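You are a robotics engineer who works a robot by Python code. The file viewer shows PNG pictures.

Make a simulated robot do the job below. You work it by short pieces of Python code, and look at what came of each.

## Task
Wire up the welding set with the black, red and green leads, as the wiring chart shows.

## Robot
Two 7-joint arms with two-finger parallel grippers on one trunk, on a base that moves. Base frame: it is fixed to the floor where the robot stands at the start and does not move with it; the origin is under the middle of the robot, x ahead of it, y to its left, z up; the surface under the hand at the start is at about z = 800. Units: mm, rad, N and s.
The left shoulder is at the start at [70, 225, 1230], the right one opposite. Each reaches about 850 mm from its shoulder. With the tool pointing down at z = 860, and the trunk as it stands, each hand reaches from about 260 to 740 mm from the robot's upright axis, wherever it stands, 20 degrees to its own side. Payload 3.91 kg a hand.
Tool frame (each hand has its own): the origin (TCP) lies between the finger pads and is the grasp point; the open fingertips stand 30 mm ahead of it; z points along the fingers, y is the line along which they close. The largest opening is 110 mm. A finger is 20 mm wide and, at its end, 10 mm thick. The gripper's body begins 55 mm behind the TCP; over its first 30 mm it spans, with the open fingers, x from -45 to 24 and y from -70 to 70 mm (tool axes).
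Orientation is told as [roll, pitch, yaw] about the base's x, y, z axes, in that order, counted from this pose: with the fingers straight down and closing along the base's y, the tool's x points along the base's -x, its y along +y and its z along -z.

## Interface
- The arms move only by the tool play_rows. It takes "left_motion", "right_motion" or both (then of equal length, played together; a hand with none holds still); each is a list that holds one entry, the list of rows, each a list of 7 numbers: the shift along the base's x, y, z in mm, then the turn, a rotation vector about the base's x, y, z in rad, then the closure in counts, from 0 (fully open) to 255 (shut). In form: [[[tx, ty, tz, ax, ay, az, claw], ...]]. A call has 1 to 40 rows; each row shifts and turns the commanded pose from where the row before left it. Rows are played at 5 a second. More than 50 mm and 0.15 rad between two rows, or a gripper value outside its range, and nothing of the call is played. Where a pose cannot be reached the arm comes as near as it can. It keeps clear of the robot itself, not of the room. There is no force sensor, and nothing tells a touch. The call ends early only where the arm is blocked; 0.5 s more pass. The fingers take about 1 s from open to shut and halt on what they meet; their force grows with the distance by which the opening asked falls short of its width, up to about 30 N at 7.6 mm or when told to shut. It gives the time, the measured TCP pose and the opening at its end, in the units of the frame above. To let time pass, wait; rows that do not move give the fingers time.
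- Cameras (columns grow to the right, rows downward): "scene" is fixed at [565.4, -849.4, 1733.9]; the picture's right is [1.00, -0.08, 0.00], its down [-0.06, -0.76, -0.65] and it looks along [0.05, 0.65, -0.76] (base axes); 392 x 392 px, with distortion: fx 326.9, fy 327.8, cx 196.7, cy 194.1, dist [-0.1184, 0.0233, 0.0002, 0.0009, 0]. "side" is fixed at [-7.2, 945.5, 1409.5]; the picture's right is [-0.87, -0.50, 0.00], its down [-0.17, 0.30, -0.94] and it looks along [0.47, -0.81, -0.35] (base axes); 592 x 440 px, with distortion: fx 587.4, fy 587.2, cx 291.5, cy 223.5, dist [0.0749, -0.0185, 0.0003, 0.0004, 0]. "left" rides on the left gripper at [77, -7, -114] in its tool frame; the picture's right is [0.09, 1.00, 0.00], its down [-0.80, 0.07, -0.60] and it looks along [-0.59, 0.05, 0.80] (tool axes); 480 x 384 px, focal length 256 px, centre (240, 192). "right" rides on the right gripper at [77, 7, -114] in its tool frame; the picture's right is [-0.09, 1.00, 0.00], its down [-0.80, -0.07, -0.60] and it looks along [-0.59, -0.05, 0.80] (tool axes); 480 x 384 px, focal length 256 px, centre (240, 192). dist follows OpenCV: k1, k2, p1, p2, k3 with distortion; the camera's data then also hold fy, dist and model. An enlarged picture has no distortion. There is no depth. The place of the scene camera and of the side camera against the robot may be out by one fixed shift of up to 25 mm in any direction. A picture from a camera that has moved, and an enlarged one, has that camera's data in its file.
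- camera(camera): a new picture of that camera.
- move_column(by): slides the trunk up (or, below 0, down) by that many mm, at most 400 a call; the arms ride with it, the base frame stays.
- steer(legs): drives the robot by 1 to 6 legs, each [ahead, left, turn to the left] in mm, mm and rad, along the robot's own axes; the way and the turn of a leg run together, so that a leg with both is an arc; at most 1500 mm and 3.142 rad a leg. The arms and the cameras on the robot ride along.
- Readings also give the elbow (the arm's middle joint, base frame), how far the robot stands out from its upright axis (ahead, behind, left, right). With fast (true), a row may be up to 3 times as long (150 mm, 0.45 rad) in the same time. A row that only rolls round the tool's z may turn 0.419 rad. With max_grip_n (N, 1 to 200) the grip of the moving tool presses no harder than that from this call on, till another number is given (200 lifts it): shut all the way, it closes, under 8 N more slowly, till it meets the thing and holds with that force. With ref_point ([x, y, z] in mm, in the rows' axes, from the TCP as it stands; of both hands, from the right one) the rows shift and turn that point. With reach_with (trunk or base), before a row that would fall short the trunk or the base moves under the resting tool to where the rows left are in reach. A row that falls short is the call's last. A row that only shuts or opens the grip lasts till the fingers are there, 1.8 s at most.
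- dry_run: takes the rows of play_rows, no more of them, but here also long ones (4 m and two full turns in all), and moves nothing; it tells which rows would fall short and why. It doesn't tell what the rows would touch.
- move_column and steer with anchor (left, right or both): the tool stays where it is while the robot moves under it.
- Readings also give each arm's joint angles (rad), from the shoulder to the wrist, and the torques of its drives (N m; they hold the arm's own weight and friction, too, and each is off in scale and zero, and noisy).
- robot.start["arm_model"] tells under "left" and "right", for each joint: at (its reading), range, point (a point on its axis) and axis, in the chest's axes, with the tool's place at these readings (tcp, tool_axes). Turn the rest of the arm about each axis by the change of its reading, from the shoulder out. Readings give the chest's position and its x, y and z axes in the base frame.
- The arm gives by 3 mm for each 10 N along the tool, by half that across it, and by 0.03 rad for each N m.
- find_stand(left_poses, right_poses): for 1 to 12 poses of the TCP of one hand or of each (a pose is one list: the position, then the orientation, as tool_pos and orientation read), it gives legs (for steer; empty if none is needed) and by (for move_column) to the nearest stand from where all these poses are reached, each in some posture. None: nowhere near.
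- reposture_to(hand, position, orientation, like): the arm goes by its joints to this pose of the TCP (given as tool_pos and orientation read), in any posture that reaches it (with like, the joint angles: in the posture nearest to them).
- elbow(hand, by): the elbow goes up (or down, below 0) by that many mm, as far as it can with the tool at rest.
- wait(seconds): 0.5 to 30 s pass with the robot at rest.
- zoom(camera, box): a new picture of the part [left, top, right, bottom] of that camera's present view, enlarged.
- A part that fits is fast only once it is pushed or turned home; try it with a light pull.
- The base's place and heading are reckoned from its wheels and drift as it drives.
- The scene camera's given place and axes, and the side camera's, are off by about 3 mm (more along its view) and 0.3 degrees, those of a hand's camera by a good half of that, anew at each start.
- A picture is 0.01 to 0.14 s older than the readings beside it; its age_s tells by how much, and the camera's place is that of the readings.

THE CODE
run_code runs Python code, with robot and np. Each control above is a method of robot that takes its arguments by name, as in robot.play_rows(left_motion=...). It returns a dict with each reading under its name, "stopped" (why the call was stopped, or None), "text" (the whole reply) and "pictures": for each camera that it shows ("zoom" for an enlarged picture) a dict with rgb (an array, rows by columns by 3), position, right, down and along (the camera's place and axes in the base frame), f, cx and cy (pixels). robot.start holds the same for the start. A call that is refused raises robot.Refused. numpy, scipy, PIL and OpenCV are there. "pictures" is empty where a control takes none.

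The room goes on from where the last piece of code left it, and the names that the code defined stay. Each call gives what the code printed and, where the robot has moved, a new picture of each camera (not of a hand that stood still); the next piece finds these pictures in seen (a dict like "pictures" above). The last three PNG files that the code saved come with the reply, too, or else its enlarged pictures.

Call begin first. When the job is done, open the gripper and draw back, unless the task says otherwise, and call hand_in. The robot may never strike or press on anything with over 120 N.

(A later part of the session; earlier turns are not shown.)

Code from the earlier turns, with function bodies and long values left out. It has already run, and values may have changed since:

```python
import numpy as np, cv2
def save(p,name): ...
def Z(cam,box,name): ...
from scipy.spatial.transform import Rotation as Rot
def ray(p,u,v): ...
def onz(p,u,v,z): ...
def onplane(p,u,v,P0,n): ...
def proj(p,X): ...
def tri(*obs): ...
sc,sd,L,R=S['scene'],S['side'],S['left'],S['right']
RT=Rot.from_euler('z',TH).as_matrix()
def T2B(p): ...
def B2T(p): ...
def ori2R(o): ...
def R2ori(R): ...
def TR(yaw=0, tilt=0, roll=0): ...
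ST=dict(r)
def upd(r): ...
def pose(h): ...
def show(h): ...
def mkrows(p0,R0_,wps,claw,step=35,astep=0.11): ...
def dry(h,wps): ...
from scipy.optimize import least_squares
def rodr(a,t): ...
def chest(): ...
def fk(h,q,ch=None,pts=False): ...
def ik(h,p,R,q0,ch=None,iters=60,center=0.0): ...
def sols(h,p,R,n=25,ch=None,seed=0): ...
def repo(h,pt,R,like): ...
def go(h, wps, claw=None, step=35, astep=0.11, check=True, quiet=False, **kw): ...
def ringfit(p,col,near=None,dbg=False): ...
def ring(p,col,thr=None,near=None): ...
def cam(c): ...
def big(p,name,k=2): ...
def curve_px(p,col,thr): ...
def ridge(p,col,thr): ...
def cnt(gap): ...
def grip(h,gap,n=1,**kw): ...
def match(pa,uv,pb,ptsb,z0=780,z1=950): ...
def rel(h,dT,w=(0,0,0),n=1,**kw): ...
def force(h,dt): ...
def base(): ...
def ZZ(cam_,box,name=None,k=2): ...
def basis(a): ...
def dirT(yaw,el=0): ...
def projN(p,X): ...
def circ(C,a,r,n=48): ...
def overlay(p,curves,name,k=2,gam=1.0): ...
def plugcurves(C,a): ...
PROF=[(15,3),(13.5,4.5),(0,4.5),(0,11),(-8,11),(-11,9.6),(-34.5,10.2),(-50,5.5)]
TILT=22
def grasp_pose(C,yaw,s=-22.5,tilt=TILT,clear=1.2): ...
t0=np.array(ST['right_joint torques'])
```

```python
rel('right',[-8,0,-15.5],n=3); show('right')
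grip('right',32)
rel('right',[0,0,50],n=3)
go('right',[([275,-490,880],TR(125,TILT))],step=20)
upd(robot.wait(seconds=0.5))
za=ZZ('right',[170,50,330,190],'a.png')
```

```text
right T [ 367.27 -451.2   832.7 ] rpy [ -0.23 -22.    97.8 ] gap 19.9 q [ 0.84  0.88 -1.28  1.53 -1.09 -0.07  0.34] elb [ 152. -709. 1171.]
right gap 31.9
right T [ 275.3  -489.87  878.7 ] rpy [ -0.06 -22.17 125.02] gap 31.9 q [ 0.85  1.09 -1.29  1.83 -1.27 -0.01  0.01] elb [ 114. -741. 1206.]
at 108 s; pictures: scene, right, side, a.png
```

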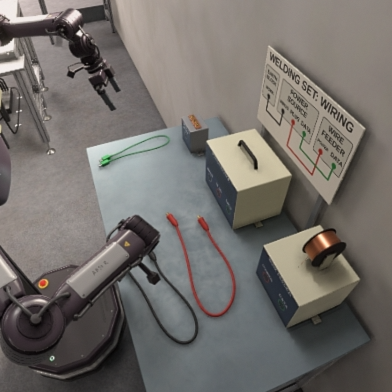

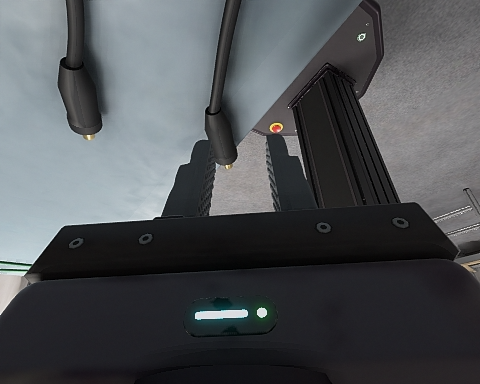

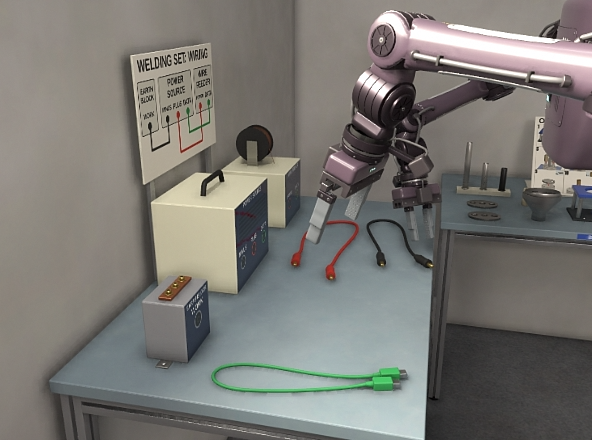

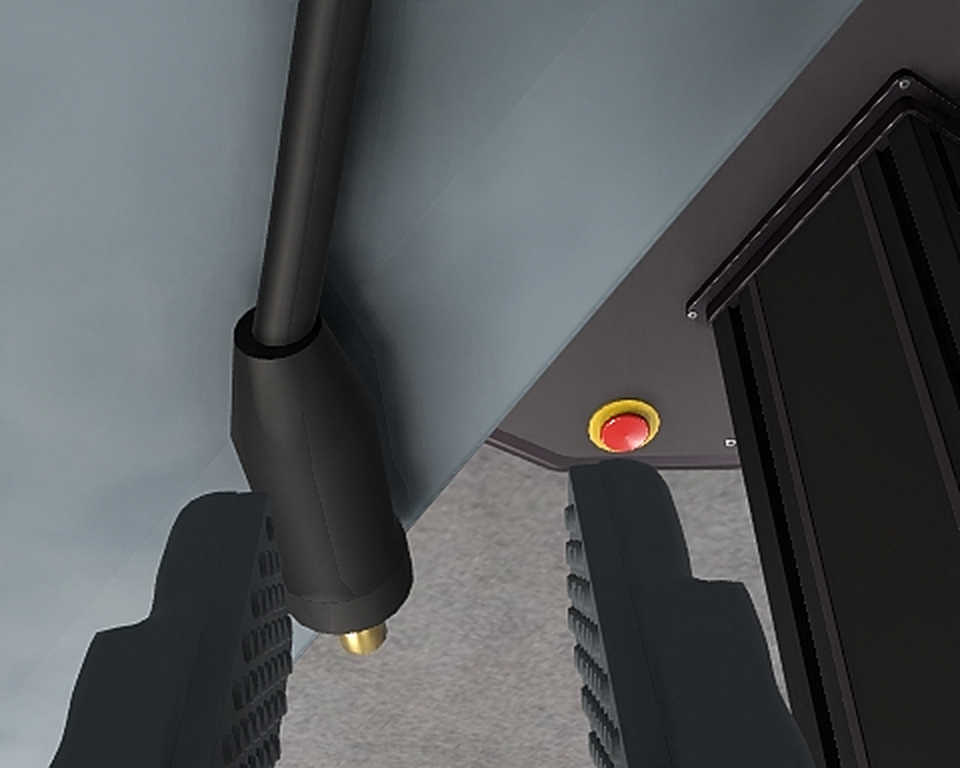

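```python
def plug_from(p,rear,tip,k=2,z=810.7,zr=811.5):
    A=B2T(onz(p,rear[0]/k,rear[1]/k,zr)); B=B2T(onz(p,tip[0]/k,tip[1]/k,z))
    d=B-A; yaw=np.degrees(np.arctan2(d[1],d[0])); M=(A+B)/2
    C=M+dirT(yaw)*17.5; C[2]=z
    print('len',np.linalg.norm(d).round(1),'C',C,'yaw',round(yaw,1)); return C,yaw
C2,y2=plug_from(za,(277,332),(365,636))
P,Rg=grasp_pose(C2,y2); print(P)
go('right',[(P+[0,0,40],Rg),(P+[0,0,22],Rg)],claw=cnt(34),step=20)
upd(robot.wait(seconds=0.5)); show('right')
za=ZZ('right',[180,70,320,190])
overlay(za,plugcurves(C2,dirT(y2)),'a.png',gam=0.6)
```

```text
len 66.7 C [ 252.98 -434.51  810.7 ] yaw 128.0
[ 272.58 -459.58  833.76]
right T [ 273.66 -459.14  855.9 ] rpy [  0.23 -22.12 128.17] gap 34.0 q [ 0.87  0.99 -1.37  1.78 -1.24 -0.06  0.01] elb [ 134. -727. 1194.]
right T [ 273.73 -459.26  856.  ] rpy [  0.29 -22.   128.23] gap 34.0 q [ 0.87  0.99 -1.37  1.78 -1.24 -0.06  0.01] elb [ 134. -727. 1194.]
at 110 s; pictures: scene, right, side, a.png
```

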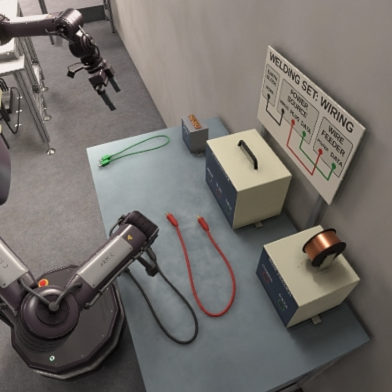

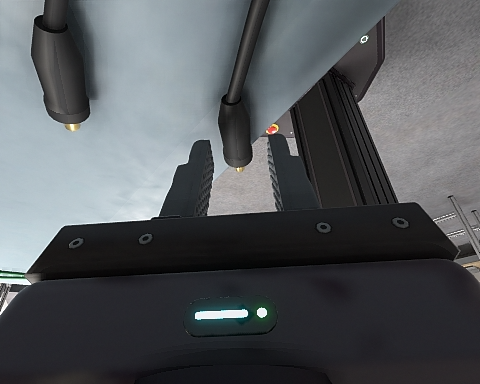

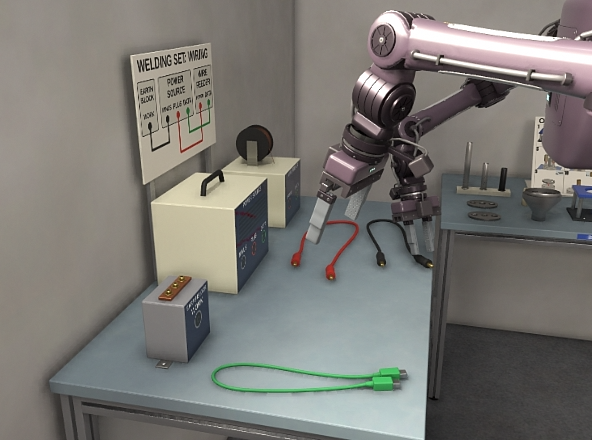

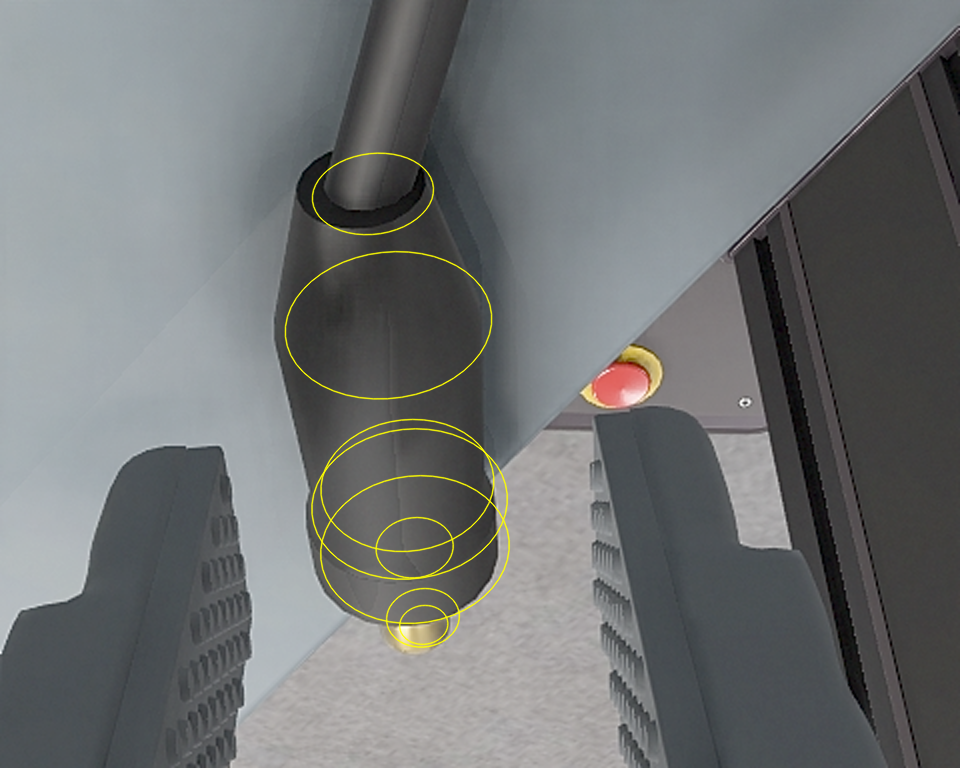

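```python
rel('right',1.2*dirT(y2-90)+[0,0,-22.5],n=3); show('right')
grip('right',0); 
rel('right',[5,0,35],n=3); show('right')
go('right',[([290,-400,880],TR(108,TILT)),([305,-300,885],TR(95,TILT))],step=12,astep=0.06)
a=Z('side',[280,180,450,310],'a.png')
b=Z('scene',[100,180,260,360],'b.png')
```

```text
right T [ 273.78 -459.8   833.5 ] rpy [  0.4  -22.   128.17] gap 34.0 q [ 0.84  0.96 -1.39  1.72 -1.2  -0.07 -0.04] elb [ 138. -720. 1181.]
right gap 20.0
right T [ 277.92 -458.84  869.3 ] rpy [  0.11 -21.72 128.29] gap 20.0 q [ 0.89  0.99 -1.35  1.8  -1.27 -0.05  0.03] elb [ 139. -729. 1198.]
right T [ 306.05 -302.28  884.4 ] rpy [  0.34 -22.17  95.  ] gap 19.9 q [ 0.83  0.67 -1.28  1.83 -1.18 -0.34  0.81] elb [ 181. -659. 1145.]
at 117 s; pictures: scene, right, side, a.png, b.png
```

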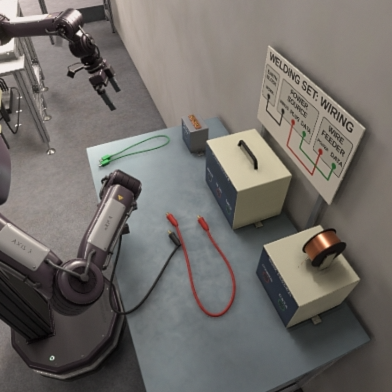

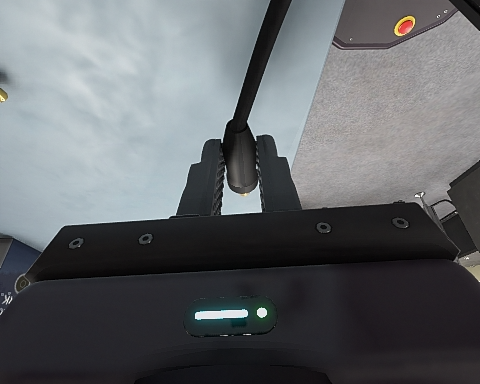

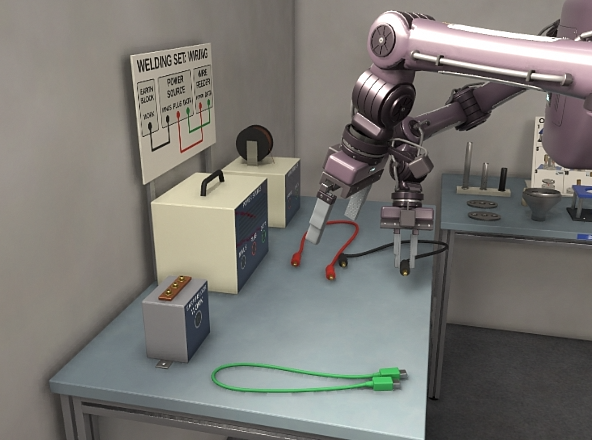

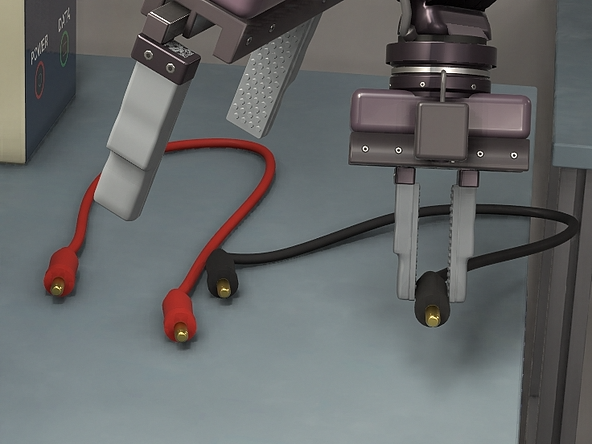

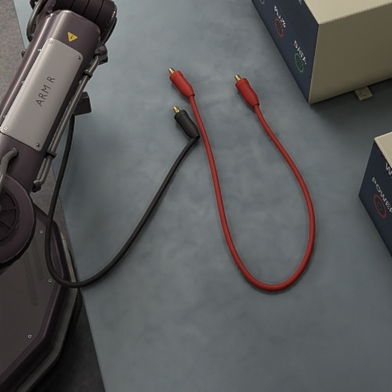

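```python
print([B2T(onz(sc,u,v,0)).round() for u,v in [(51,152),(18,137),(45,110)]])
print([B2T(onz(sc,u,v,750)).round() for u,v in [(30,65),(0,80),(15,25)]])
go('right',[([360,-210,890],TR(85,TILT))],step=12,astep=0.06)
a=Z('scene',[0,0,140,180],'a.png')
b=Z('scene',[80,150,260,330],'b.png')
```

```text
[array([ -97., 1260.,    0.]), array([-363., 1578.,    0.]), array([-110., 1898.,    0.])]
[array([  -3., 1235.,  750.]), array([-190., 1120.,  750.]), array([-117., 2041.,  750.])]
right T [ 357.97 -209.4   889.9 ] rpy [ -0.63 -21.72  85.31] gap 19.9 q [ 0.92  0.36 -1.3   1.56 -1.17 -0.44  0.99] elb [ 228. -575. 1134.]
at 119 s; pictures: scene, right, side, a.png, b.png
```

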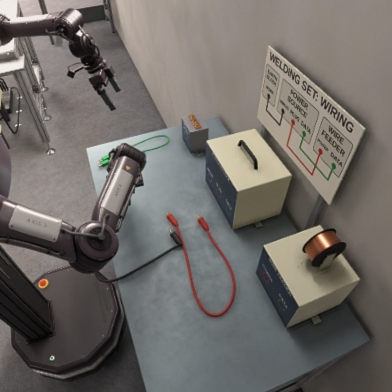

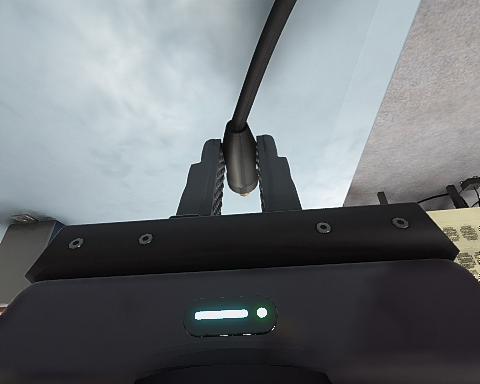

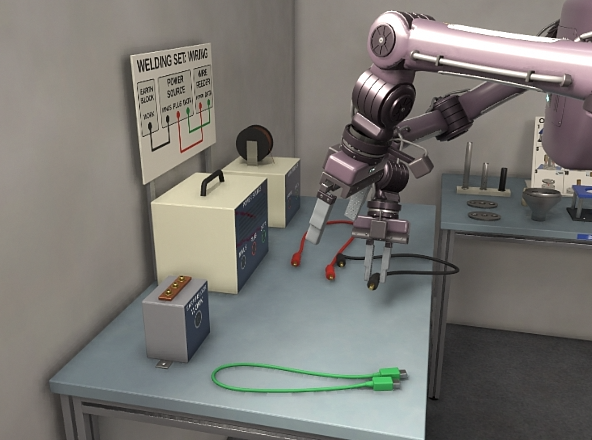

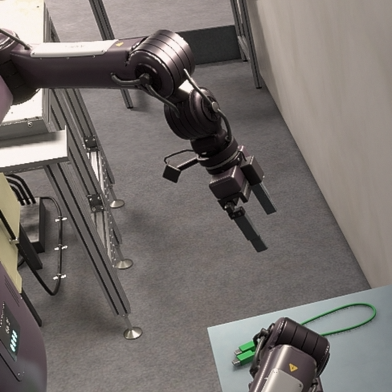

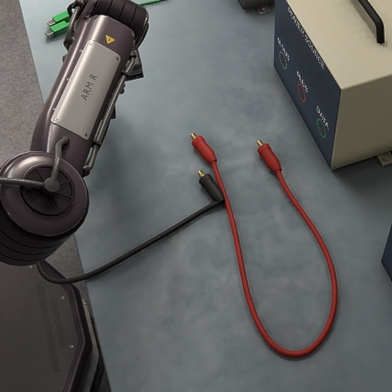

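```python
go('right',[([450,-190,895],TR(62,TILT))],step=12,astep=0.06)
upd(robot.steer(legs=[[0,120,0]])); print(base()); show('right')
a=Z('side',[200,200,470,400],'a.png')
b=Z('scene',[80,110,260,330],'b.png')
```

```text
right T [ 450.88 -189.37  893.1 ] rpy [  0.11 -22.23  61.99] gap 19.9 q [ 0.97  0.19 -1.23  1.24 -1.1  -0.52  1.18] elb [ 244. -528. 1142.]
(array([ -66.9, -139.1]), 0.01, 1306.0)
right T [449.86 -68.18 894.  ] rpy [ -0.   -22.12  62.22] gap 19.9 q [ 0.97  0.19 -1.23  1.24 -1.1  -0.52  1.18] elb [ 246. -404. 1146.]
at 123 s; pictures: scene, right, left, side, a.png, b.png
```

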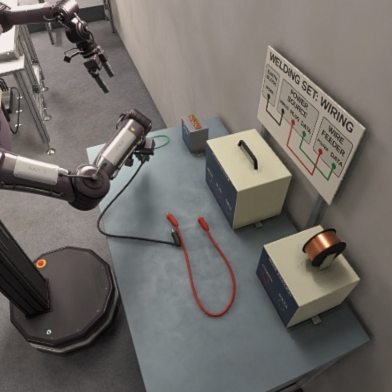

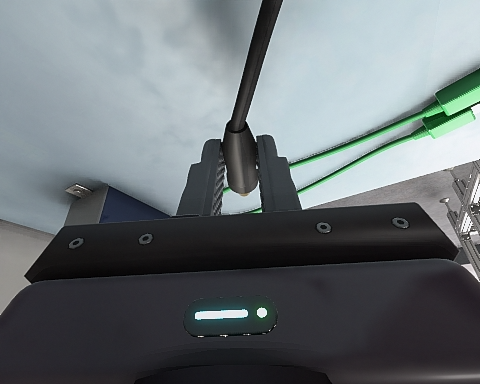

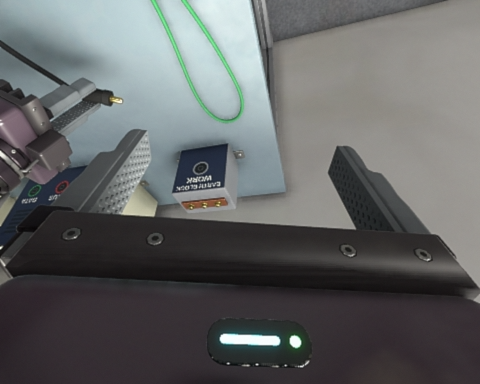

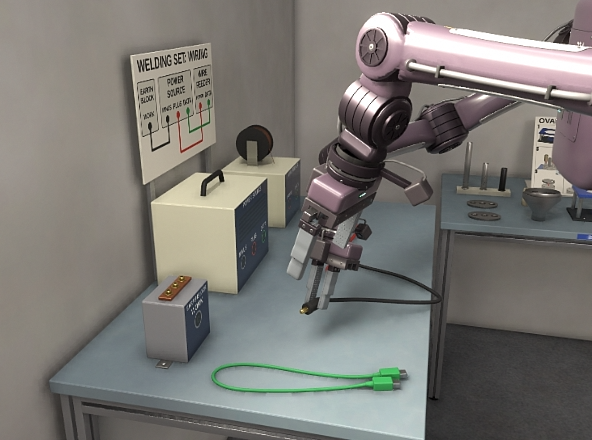

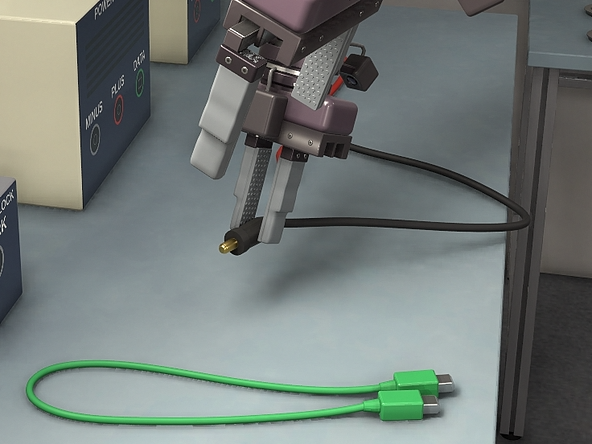

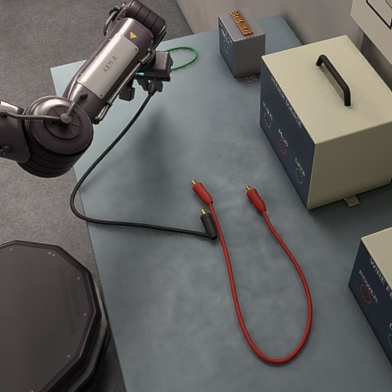

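```python
upd(robot.steer(legs=[[0,70,0]])); print(base()); show('right')
upd(robot.steer(legs=[[0,170,0]],anchor='right')); print(base()); show('right')
upd(robot.move_column(by=-60,anchor='right')); print(base()); show('right'); show('left')
go('right',[([520,15,890],TR(25,TILT)),([560,24,880],TR(0,TILT))],step=12,astep=0.06)
b=Z('scene',[80,110,260,330],'b.png')
```

```text
(array([-73.5, -69.2]), 0.002, 1306.1)
right T [449.83   4.94 894.9 ] rpy [  0.   -22.12  62.28] gap 19.9 q [ 0.97  0.19 -1.23  1.24 -1.1  -0.52  1.18] elb [ 244. -335. 1142.]
(array([-75.9,  98.6]), -0.001, 1306.9)
right T [450.2    3.37 895.7 ] rpy [  0.11 -22.23  62.22] gap 20.0 q [ 0.88  0.64 -1.12  1.51 -1.13 -0.37  1.04] elb [ 194. -291. 1152.]
(array([-75.9,  98.4]), -0.001, 1246.7)
right T [449.49   2.74 894.8 ] rpy [  0.11 -22.12  62.22] gap 20.0 q [ 0.96  0.66 -1.06  1.61 -1.29 -0.34  1.18] elb [ 205. -297. 1112.]
left T [ 397.06  425.34 1038.7 ] rpy [ -0.52 -20.05 -19.48] gap 110.0 q [ 1.81  1.38 -1.68  2.03 -1.32 -0.01  1.89] elb [  69.  615. 1262.]
right T [559.78  23.68 880.9 ] rpy [  0.17 -22.17  -0.17] gap 20.0 q [ 1.03  0.29 -1.03  1.13 -1.22 -0.84  2.  ] elb [ 252. -194. 1106.]
at 135 s; pictures: scene, right, left, side, b.png
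```

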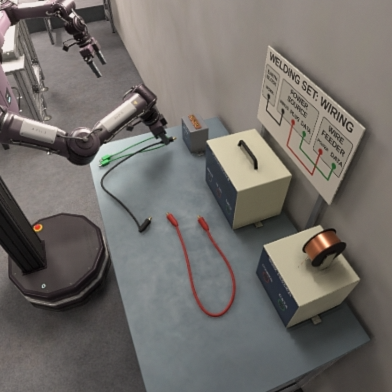

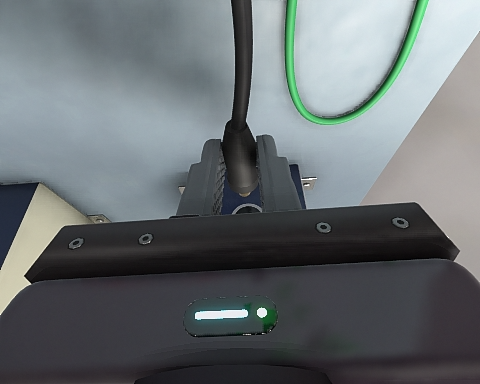

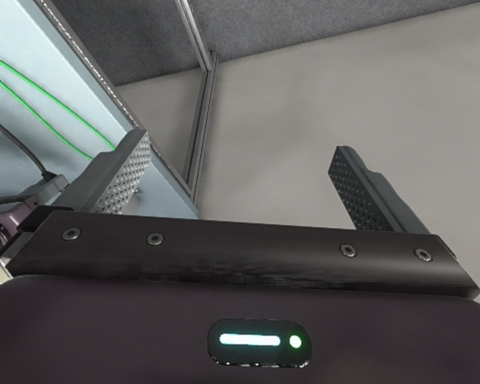

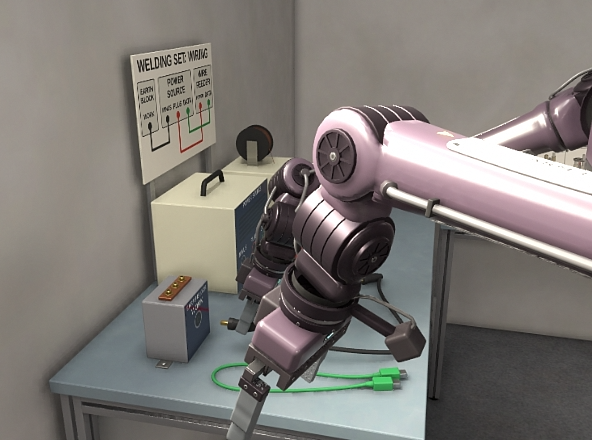

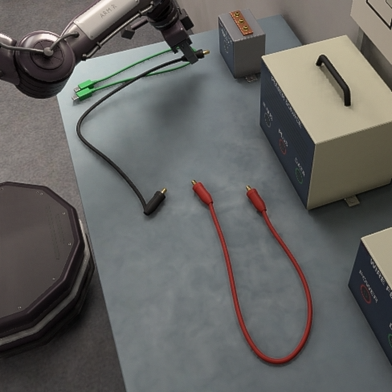

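```python
tgt=np.array([645,24,855.])
Po=tgt-dirT(-66)*145+[0,0,20]
print(Po)
go('left',[([500,300,980],TR(-50,35)),(Po,TR(-66,45))],claw=0,step=25)
upd(robot.wait(seconds=0.5))
lo=cam('left'); 
q=projN(lo,T2B([630,24,856])); print(q)
```

```text
[586.02 156.46 875.  ]
left T [588.41 155.89 876.  ] rpy [ -0.06 -45.09 -65.78] gap 110.0 q [ 1.31  0.47 -1.76  1.05 -0.5   0.34  1.12] elb [ 264.  443. 1175.]
[218.83 184.75]
at 140 s; pictures: scene, left, side
```

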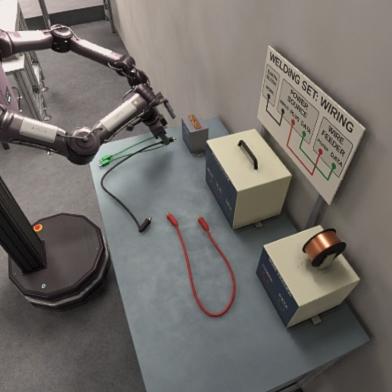

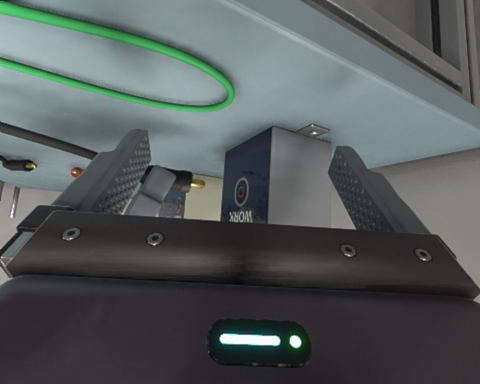

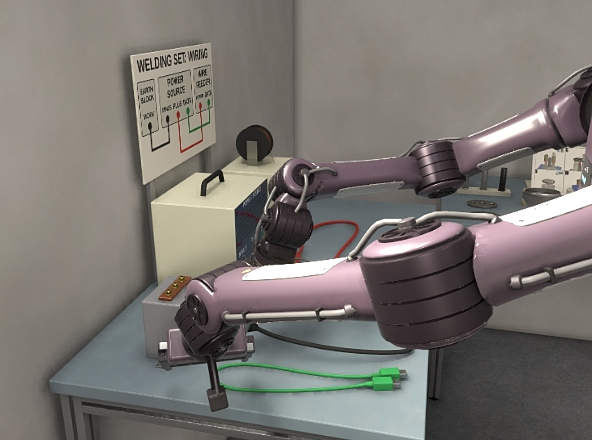

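```python
oa=ZZ('left',[155,145,265,225]); overlay(oa,[],'a.png',gam=0.7)
ra=ZZ('right',[195,115,295,220]); overlay(ra,[],'b.png',gam=0.55)
```

```text
at 140 s; pictures: a.png, b.png
```

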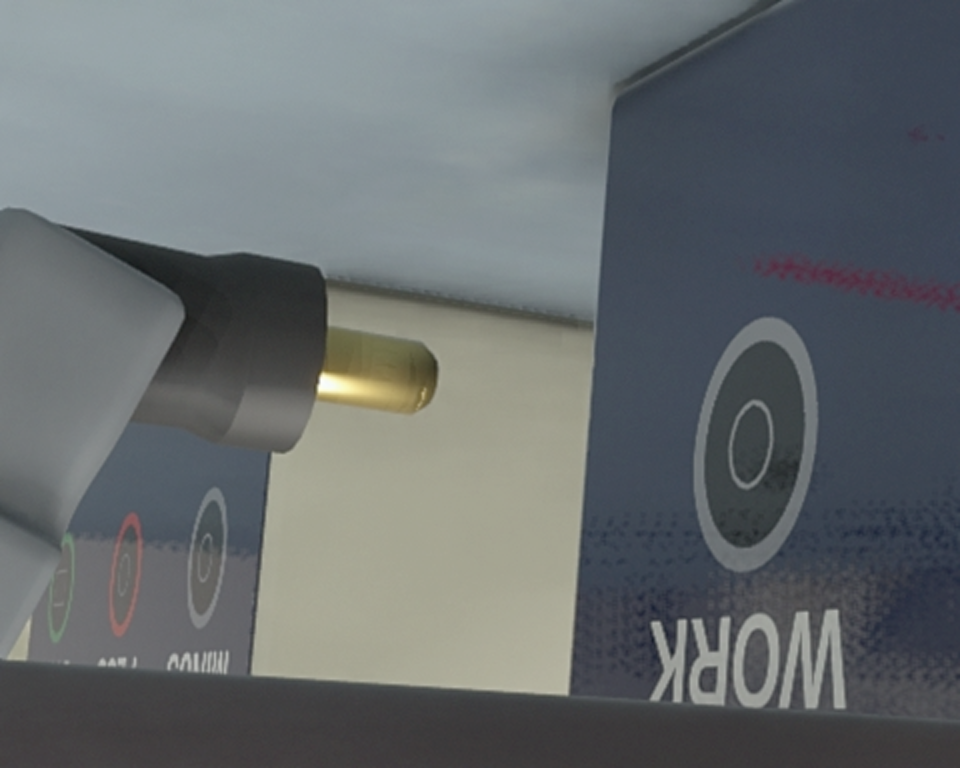

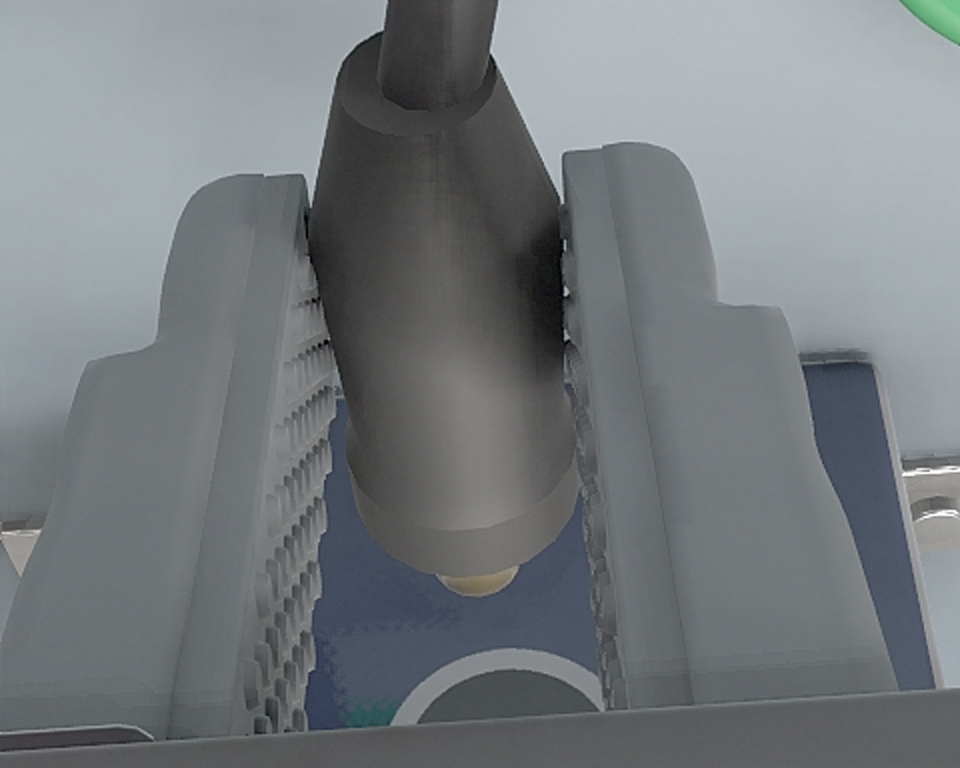

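```python
from scipy.ndimage import map_coordinates, gaussian_filter
def PT(p,X): return projN(p,np.array(X)@RT.T)
def prep(p):
    if 'g' not in p: p['g']=gaussian_filter(255*(p['rgb']/255.)**0.6,(0.8,0.8,0))
    return p['g']
def search(p,q,n,w):
    g=prep(p); ts=np.arange(-w-1,w+1.01,0.25)
    pts=q[:,None,:]+ts[None,:,None]*n[:,None,:]-0.5
    v=np.stack([map_coordinates(g[...,c],[pts[...,1],pts[...,0]],order=1,mode='nearest') for c in range(3)],-1)
    d=np.linalg.norm(v[:,6:]-v[:,:-6],axis=-1); tt=ts[3:-3]
    i=np.argmax(d*np.exp(-0.5*(tt/(1.3*w))**2),1); st=d[np.arange(len(q)),i]
    ok=(st>8)&(np.abs(tt[i])<w)&(q[:,0]>2)&(q[:,1]>2)&(q[:,0]<g.shape[1]-2)&(q[:,1]<g.shape[0]-2)
    return q+tt[i][:,None]*n, ok
def frame(x):
    a,l,u=basis(dirT(x[3],x[4])); return np.array(x[:3]),np.stack([a,l,u],1)
def sil_round(p,x,srange):
    C,F=frame(x); camL=F.T@(B2T(p['position'])-C); L=[]
    t=np.linspace(0,2*np.pi,60,endpoint=False)
    rings=[np.stack([np.full(60,s),r*np.cos(t),r*np.sin(t)],1) for s,r in PROF]
    Q=[PT(p,C+r@F.T) for r in rings]
    hulls=[cv2.convexHull(np.vstack([Q[i],Q[i+1]]).astype(np.float32)) for i in range(len(Q)-1)]
    N=[]
    for r,q in zip(rings,Q):
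        tg=np.roll(q,-1,0)-np.roll(q,1,0); n=np.stack([tg[:,1],-tg[:,0]],1); n/=np.linalg.norm(n,axis=1)[:,None]
        n*=np.sign(np.sum(n*(q-q.mean(0)),1))[:,None]; L+=list(r); N+=list(n)
    for (s0,r0),(s1,r1) in zip(PROF[:-1],PROF[1:]):
        if abs(s0-s1)<2: continue
        k=(r1-r0)/(s1-s0); rho=np.hypot(camL[1],camL[2]); ph=np.arctan2(camL[2],camL[1]); c=(r0+k*(camL[0]-s0))/rho
        if abs(c)>=1: continue
        for sg in (1,-1):
            an=ph+sg*np.arccos(c); ss=np.linspace(s0,s1,int(abs(s1-s0))+2)[1:-1]; rr=r0+k*(ss-s0)
            P=np.stack([ss,rr*np.cos(an),rr*np.sin(an)],1); q=PT(p,C+P@F.T); tg=q[-1]-q[0]; n=np.array([tg[1],-tg[0]]); n/=np.linalg.norm(n)
            n*=np.sign(n@(q[0]-PT(p,C+F@[ss[0],0,0]))); L+=list(P); N+=[n]*len(P)
    L=np.array(L);N=np.array(N); q=PT(p,C+L@F.T)
    ok=np.array([all(cv2.pointPolygonTest(h,tuple(map(float,a)),False)<0 for h in hulls) for a in q+0.35*N])
    ins=np.zeros(len(L),bool)
    for a,b in srange: ins|=(L[:,0]>=a)&(L[:,0]<=b)
    return L[ok&ins],N[ok&ins]
def fit_plug(x0,views,ws=(9,6,4,3,2),sil=None,prior=None):
    sil=sil or sil_round; x=np.array(x0,float)
    for w in ws:
        D=[]
        for p,sr in views:
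            L,N=sil(p,x,sr); C,F=frame(x); q=PT(p,C+L@F.T); e,ok=search(p,q,N,w); D.append((p,L[ok],N[ok],e[ok]))
        def res(x):
            C,F=frame(x); r=[np.sum((PT(p,C+L@F.T)-e)*N,1) for p,L,N,e in D]
            if prior is not None: r.append((x-x0)*prior)
            return np.concatenate(r)
        s=least_squares(res,x,loss='soft_l1',f_scale=0.5); x=s.x
    print('plug',x,'n',[len(d[1]) for d in D],'med',np.median(np.abs(s.fun)).round(2)); return x
RO,RI=16.25,13.4
def fit_ring(S0,views,ws=(5,4,3,2),radii=None):
    S=np.array(S0,float); t=np.linspace(0,2*np.pi,90,endpoint=False)
    for w in ws:
        D=[]
        for p,maskf in views:
            for r in radii or (RO,RI):
                L=np.stack([0*t,r*np.cos(t),r*np.sin(t)],1); q=PT(p,S+L)
                tg=np.roll(q,-1,0)-np.roll(q,1,0); n=np.stack([tg[:,1],-tg[:,0]],1); n/=np.linalg.norm(n,axis=1)[:,None]
                e,ok=search(p,q,n,w)
                if maskf: ok&=maskf(q,L)
                D.append((p,L[ok],n[ok],e[ok]))
        s=least_squares(lambda S:np.concatenate([np.sum((PT(p,S+L)-e)*N,1) for p,L,N,e in D]),S,loss='soft_l1',f_scale=0.5); S=s.x
    print('ring',S,'n',[len(d[1]) for d in D],'med',np.median(np.abs(s.fun)).round(2)); return S
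def ringcurves(S): return [circ(S,[1,0,0],r) for r in (RO,RI,5.5)]
def silpts(p,x,sr=((-60,20),),sil=None):
    L,N=(sil or sil_round)(p,x,sr); C,F=frame(x); return [[X,X+1e-3] for X in C+L@F.T]
def tri2(*obs,k=2):
    X,e=tri(*[(p,u/k,v/k) for p,u,v in obs]); print(B2T(X),e); return B2T(X)
tip=tri2((oa,424,378),(ra,479,572)); 
S0=tri2((oa,756,445),(ra,516,750))
xp=fit_plug([*(tip-[15,0,0]),0,0],[(oa,[(-14,16)]),(ra,[(-50,-36),(-1,16)])])
S=fit_ring(S0,[(oa,None),(ra,lambda q,L:(q[:,1]<350)&(q[:,0]<298))])
for p,n in ((oa,'a.png'),(ra,'b.png')): overlay(p,plugcurves(xp[:3],dirT(*xp[3:5]))+ringcurves(S),n,gam=0.6)
```

```text
[612.55  23.56 857.06] [0.9, 0.9]
[656.17  25.48 858.47] [2.42, 2.42]
plug [598.11  24.24 857.85   3.3    2.31] n [104, 25] med 0.63
ring [656.91  24.46 857.39] n [45, 47, 24, 24] med 0.48
at 140 s; pictures: a.png, b.png
```

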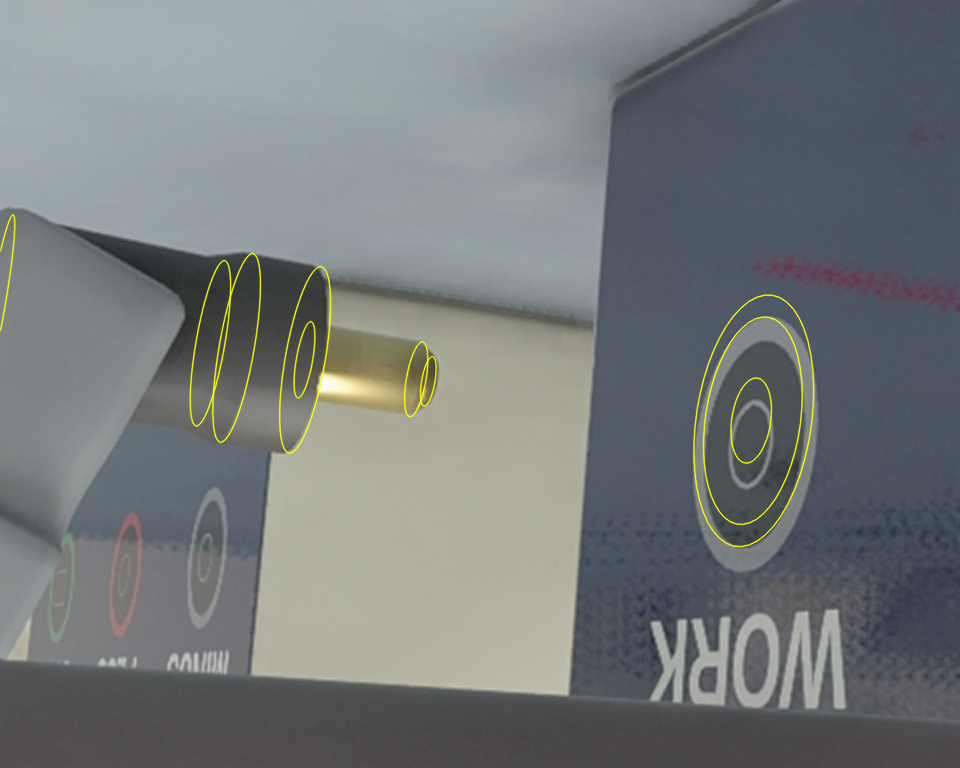

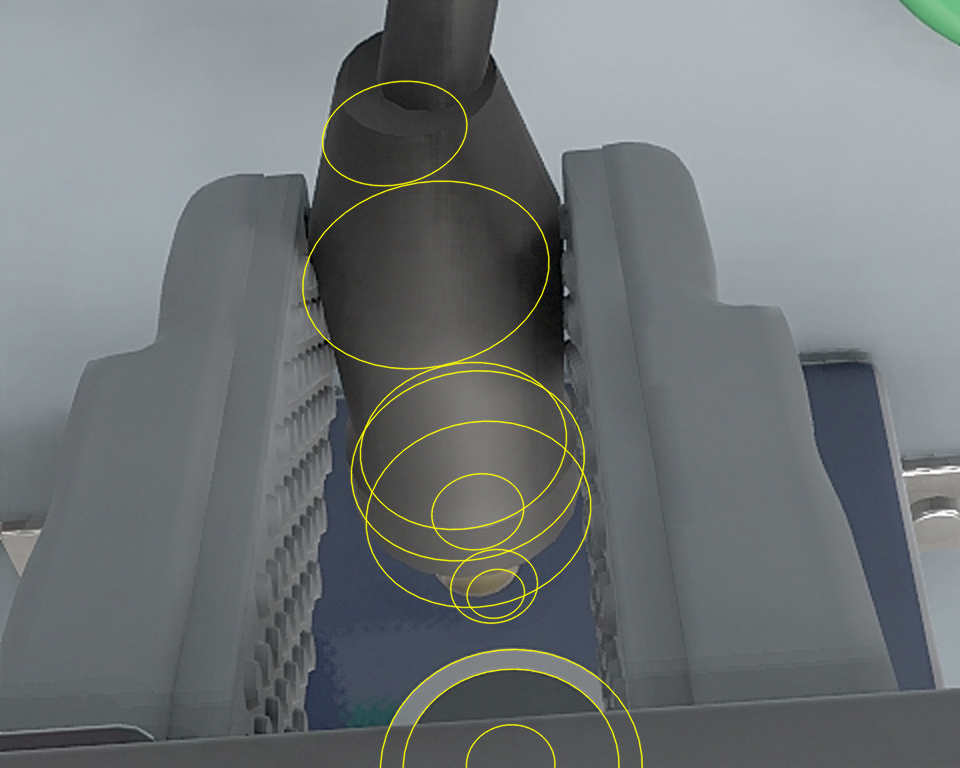

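```python
def shifted(p,dz):
    prep(p); q=dict(p); q['position']=np.array(p['position'])+[0,0,dz]; return q
def ring2(S0,dz0,obs,own,mask,omask=None,ws=(5,4,3,2)):
    x=np.r_[S0,dz0]; t=np.linspace(0,2*np.pi,120,endpoint=False)
    for w in ws:
        D=[]
        for j,(p,mf) in enumerate(((obs,omask),(own,mask))):
            for r in (RO,RI):
                L=np.stack([0*t,r*np.cos(t),r*np.sin(t)],1); q=PT(p,x[:3]+L-[0,0,x[3]*j])
                tg=np.roll(q,-1,0)-np.roll(q,1,0); n=np.stack([tg[:,1],-tg[:,0]],1); n/=np.linalg.norm(n,axis=1)[:,None]
                e,ok=search(p,q,n,w if j else min(w,3))
                if mf: ok&=mf(q,L)
                D.append((p,L[ok],n[ok],e[ok],j))
        s=least_squares(lambda x:np.concatenate([np.sum((PT(p,x[:3]+L-[0,0,x[3]*j])-e)*N,1) for p,L,N,e,j in D]),x,loss='soft_l1',f_scale=0.5); x=s.x
    print('ring',x,'n',[len(d[1]) for d in D],'med',np.median(np.abs(s.fun)).round(2)); return x[:3],x[3]
V=T2B([0,1,0])
def onv(p,u,v,vv,k=2): return B2T(onplane(p,u/k,v/k,T2B([0,vv,0]),V))
S0=onv(oa,756,445,24.5); print(S0)
S,dz=ring2(S0,S0[2]-857.4,oa,ra,lambda q,L:(q[:,1]<350)&(q[:,0]<298))
ra2=shifted(ra,dz)
xp=fit_plug([598,23.3,857.8,0,2],[(oa,[(-14,16)]),(ra2,[(-50,-36),(-1,16)])])
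for p,n in ((oa,'a.png'),(ra2,'b.png')): overlay(p,plugcurves(xp[:3],dirT(*xp[3:5]))+ringcurves(S),n,gam=0.6)
```

```text
[657.83  24.5  860.45]
ring [657.36  24.51 860.41   3.3 ] n [120, 120, 32, 32] med 0.25
plug [598.62  23.24 857.52   1.35   2.99] n [97, 70] med 0.4
at 140 s; pictures: a.png, b.png
```

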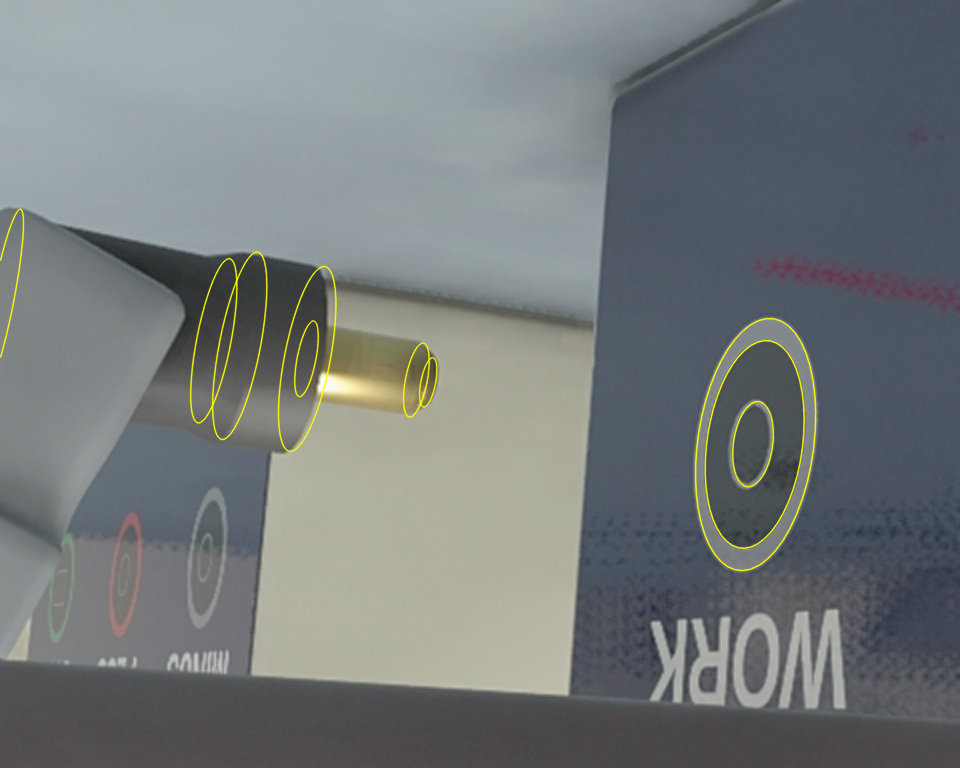

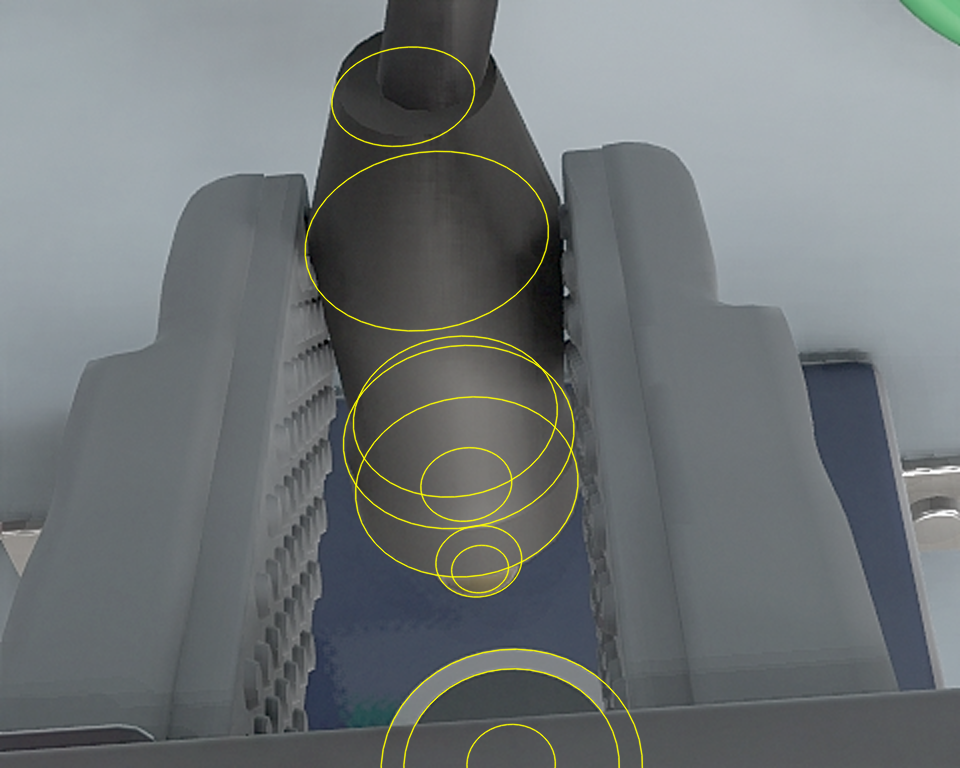

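```python
PROF=[(15.3,3),(13.8,4.5),(0,4.5),(0,11),(-8,11),(-11,9.7),(-35,10.4),(-51,6)]
def correct(h,xp,Cgoal,dyaw,dpitch,off=(33.5,0,-23),step=8):
    # move collar point from xp[:3] to Cgoal, turning about it
    Rw=Rot.from_euler('z',dyaw,degrees=True)*Rot.from_euler('y',-dpitch,degrees=True)
    off=np.array(off,float); d=np.array(Cgoal)-xp[:3]+off-Rw.apply(off)
    n=max(1,int(np.ceil(np.linalg.norm(d)/step)),int(np.ceil(Rw.magnitude()/0.05)))
    rel(h,d,Rw.as_rotvec(),n=n); upd(robot.wait(seconds=0.5)); show(h)
    return np.r_[Cgoal,xp[3]+dyaw,xp[4]+dpitch]
xg=correct('right',xp,S-[21.5,0,0],0,-3)
oa=ZZ('left',[185,150,275,222]); ra=ZZ('right',[195,115,295,220])
for p,n in ((oa,'a.png'),(shifted(ra,dz),'b.png')): overlay(p,plugcurves(xg[:3],dirT(*xg[3:5]))+ringcurves(S),n,gam=0.6)
```

```text
right T [600.46  26.85 885.2 ] rpy [ -0.11 -19.19   0.23] gap 20.0 q [ 1.13  0.15 -1.02  0.81 -1.17 -0.77  1.83] elb [ 272. -156. 1133.]
at 142 s; pictures: scene, right, side, a.png, b.png
```

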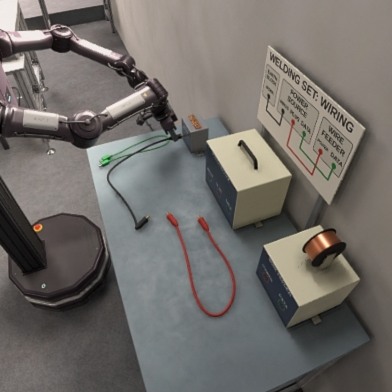

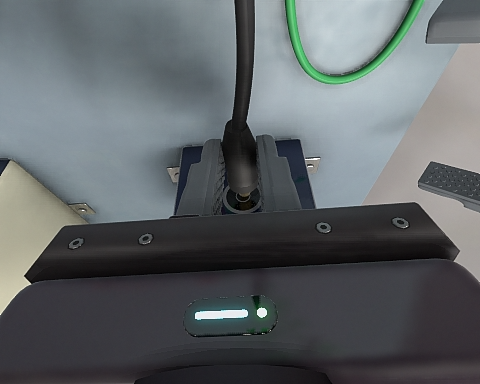

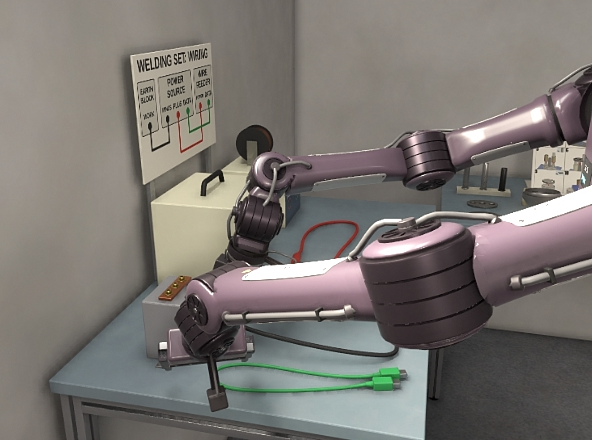

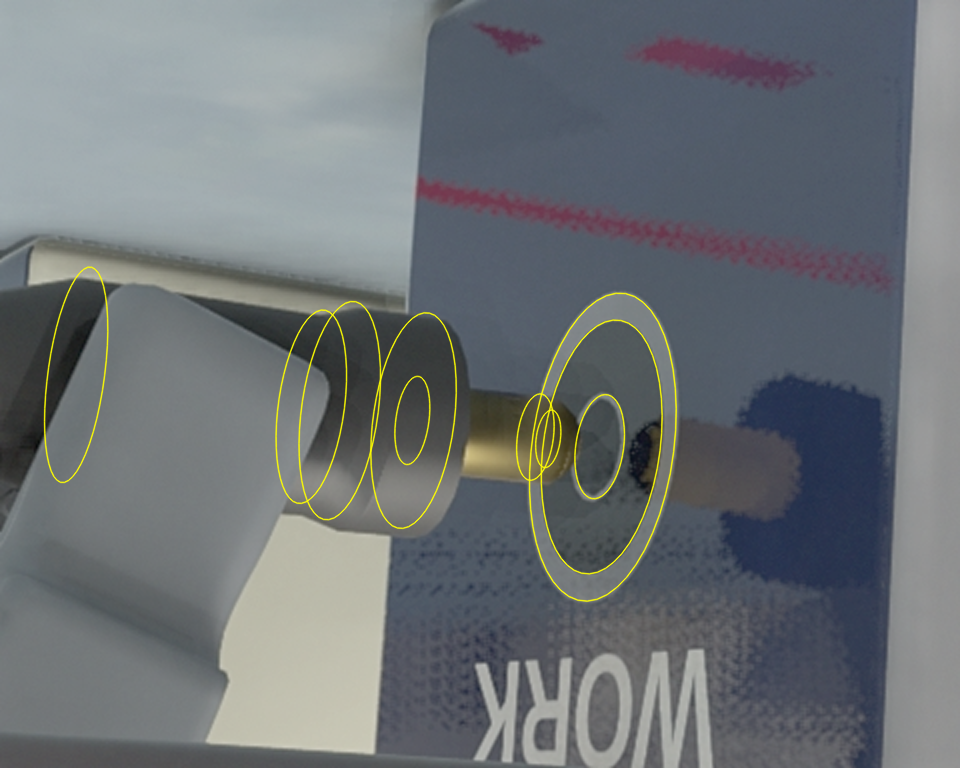

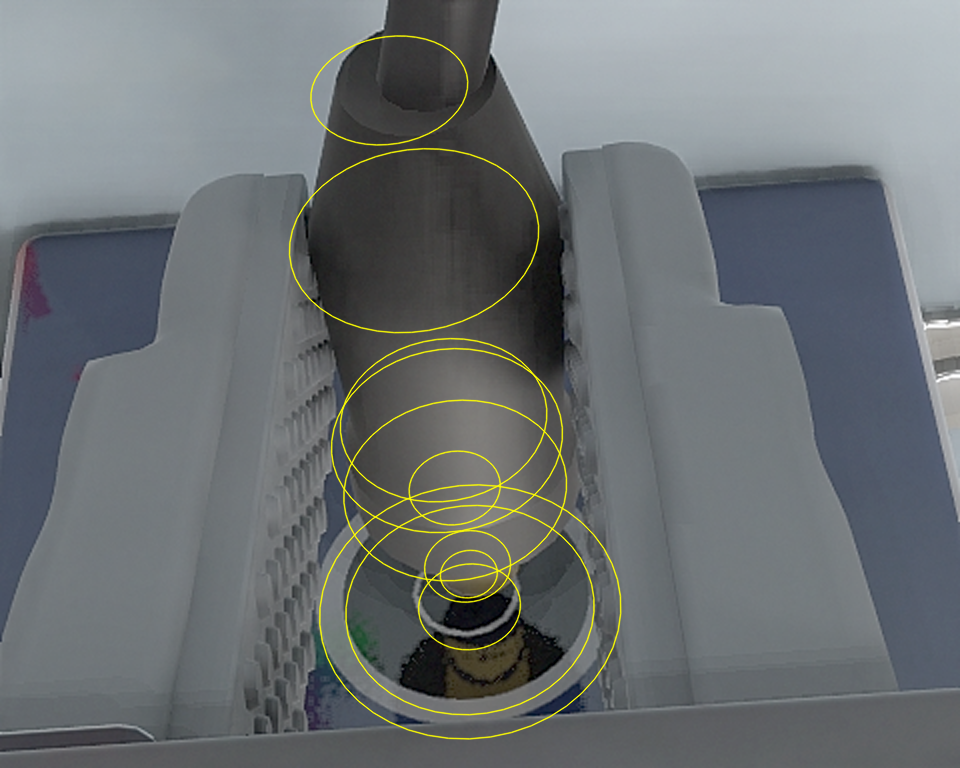

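```python
mask_own=lambda q,L:(L[:,2]>2)&(q[:,1]<350)&(np.abs(L[:,1])<14.5)
mask_obs=lambda q,L:(L[:,1]>-8)
S,dz=ring2(S+[0,-0.3,0],dz+1.3,oa,ra,mask_own,mask_obs,ws=(4,3,2,2))
ra2=shifted(ra,dz)
xp=fit_plug([637.5,25.6,860.5,0,0],[(oa,[(-14,16)]),(ra2,[(-51,-36),(-1,0)])],ws=(6,4,3,2,2))
for p,n in ((oa,'a.png'),(ra2,'b.png')): overlay(p,plugcurves(xp[:3],dirT(*xp[3:5]))+ringcurves(S),n,gam=0.6)
print('tip-S',xp[:3]+15.3*dirT(*xp[3:5])-S)
```

```text
ring [657.68  24.2  860.35   5.26] n [79, 85, 20, 55] med 0.26
plug [637.09  25.85 861.21   1.48  -1.23] n [112, 46] med 0.55
tip-S [-5.3   2.05  0.53]
at 142 s; pictures: a.png, b.png
```

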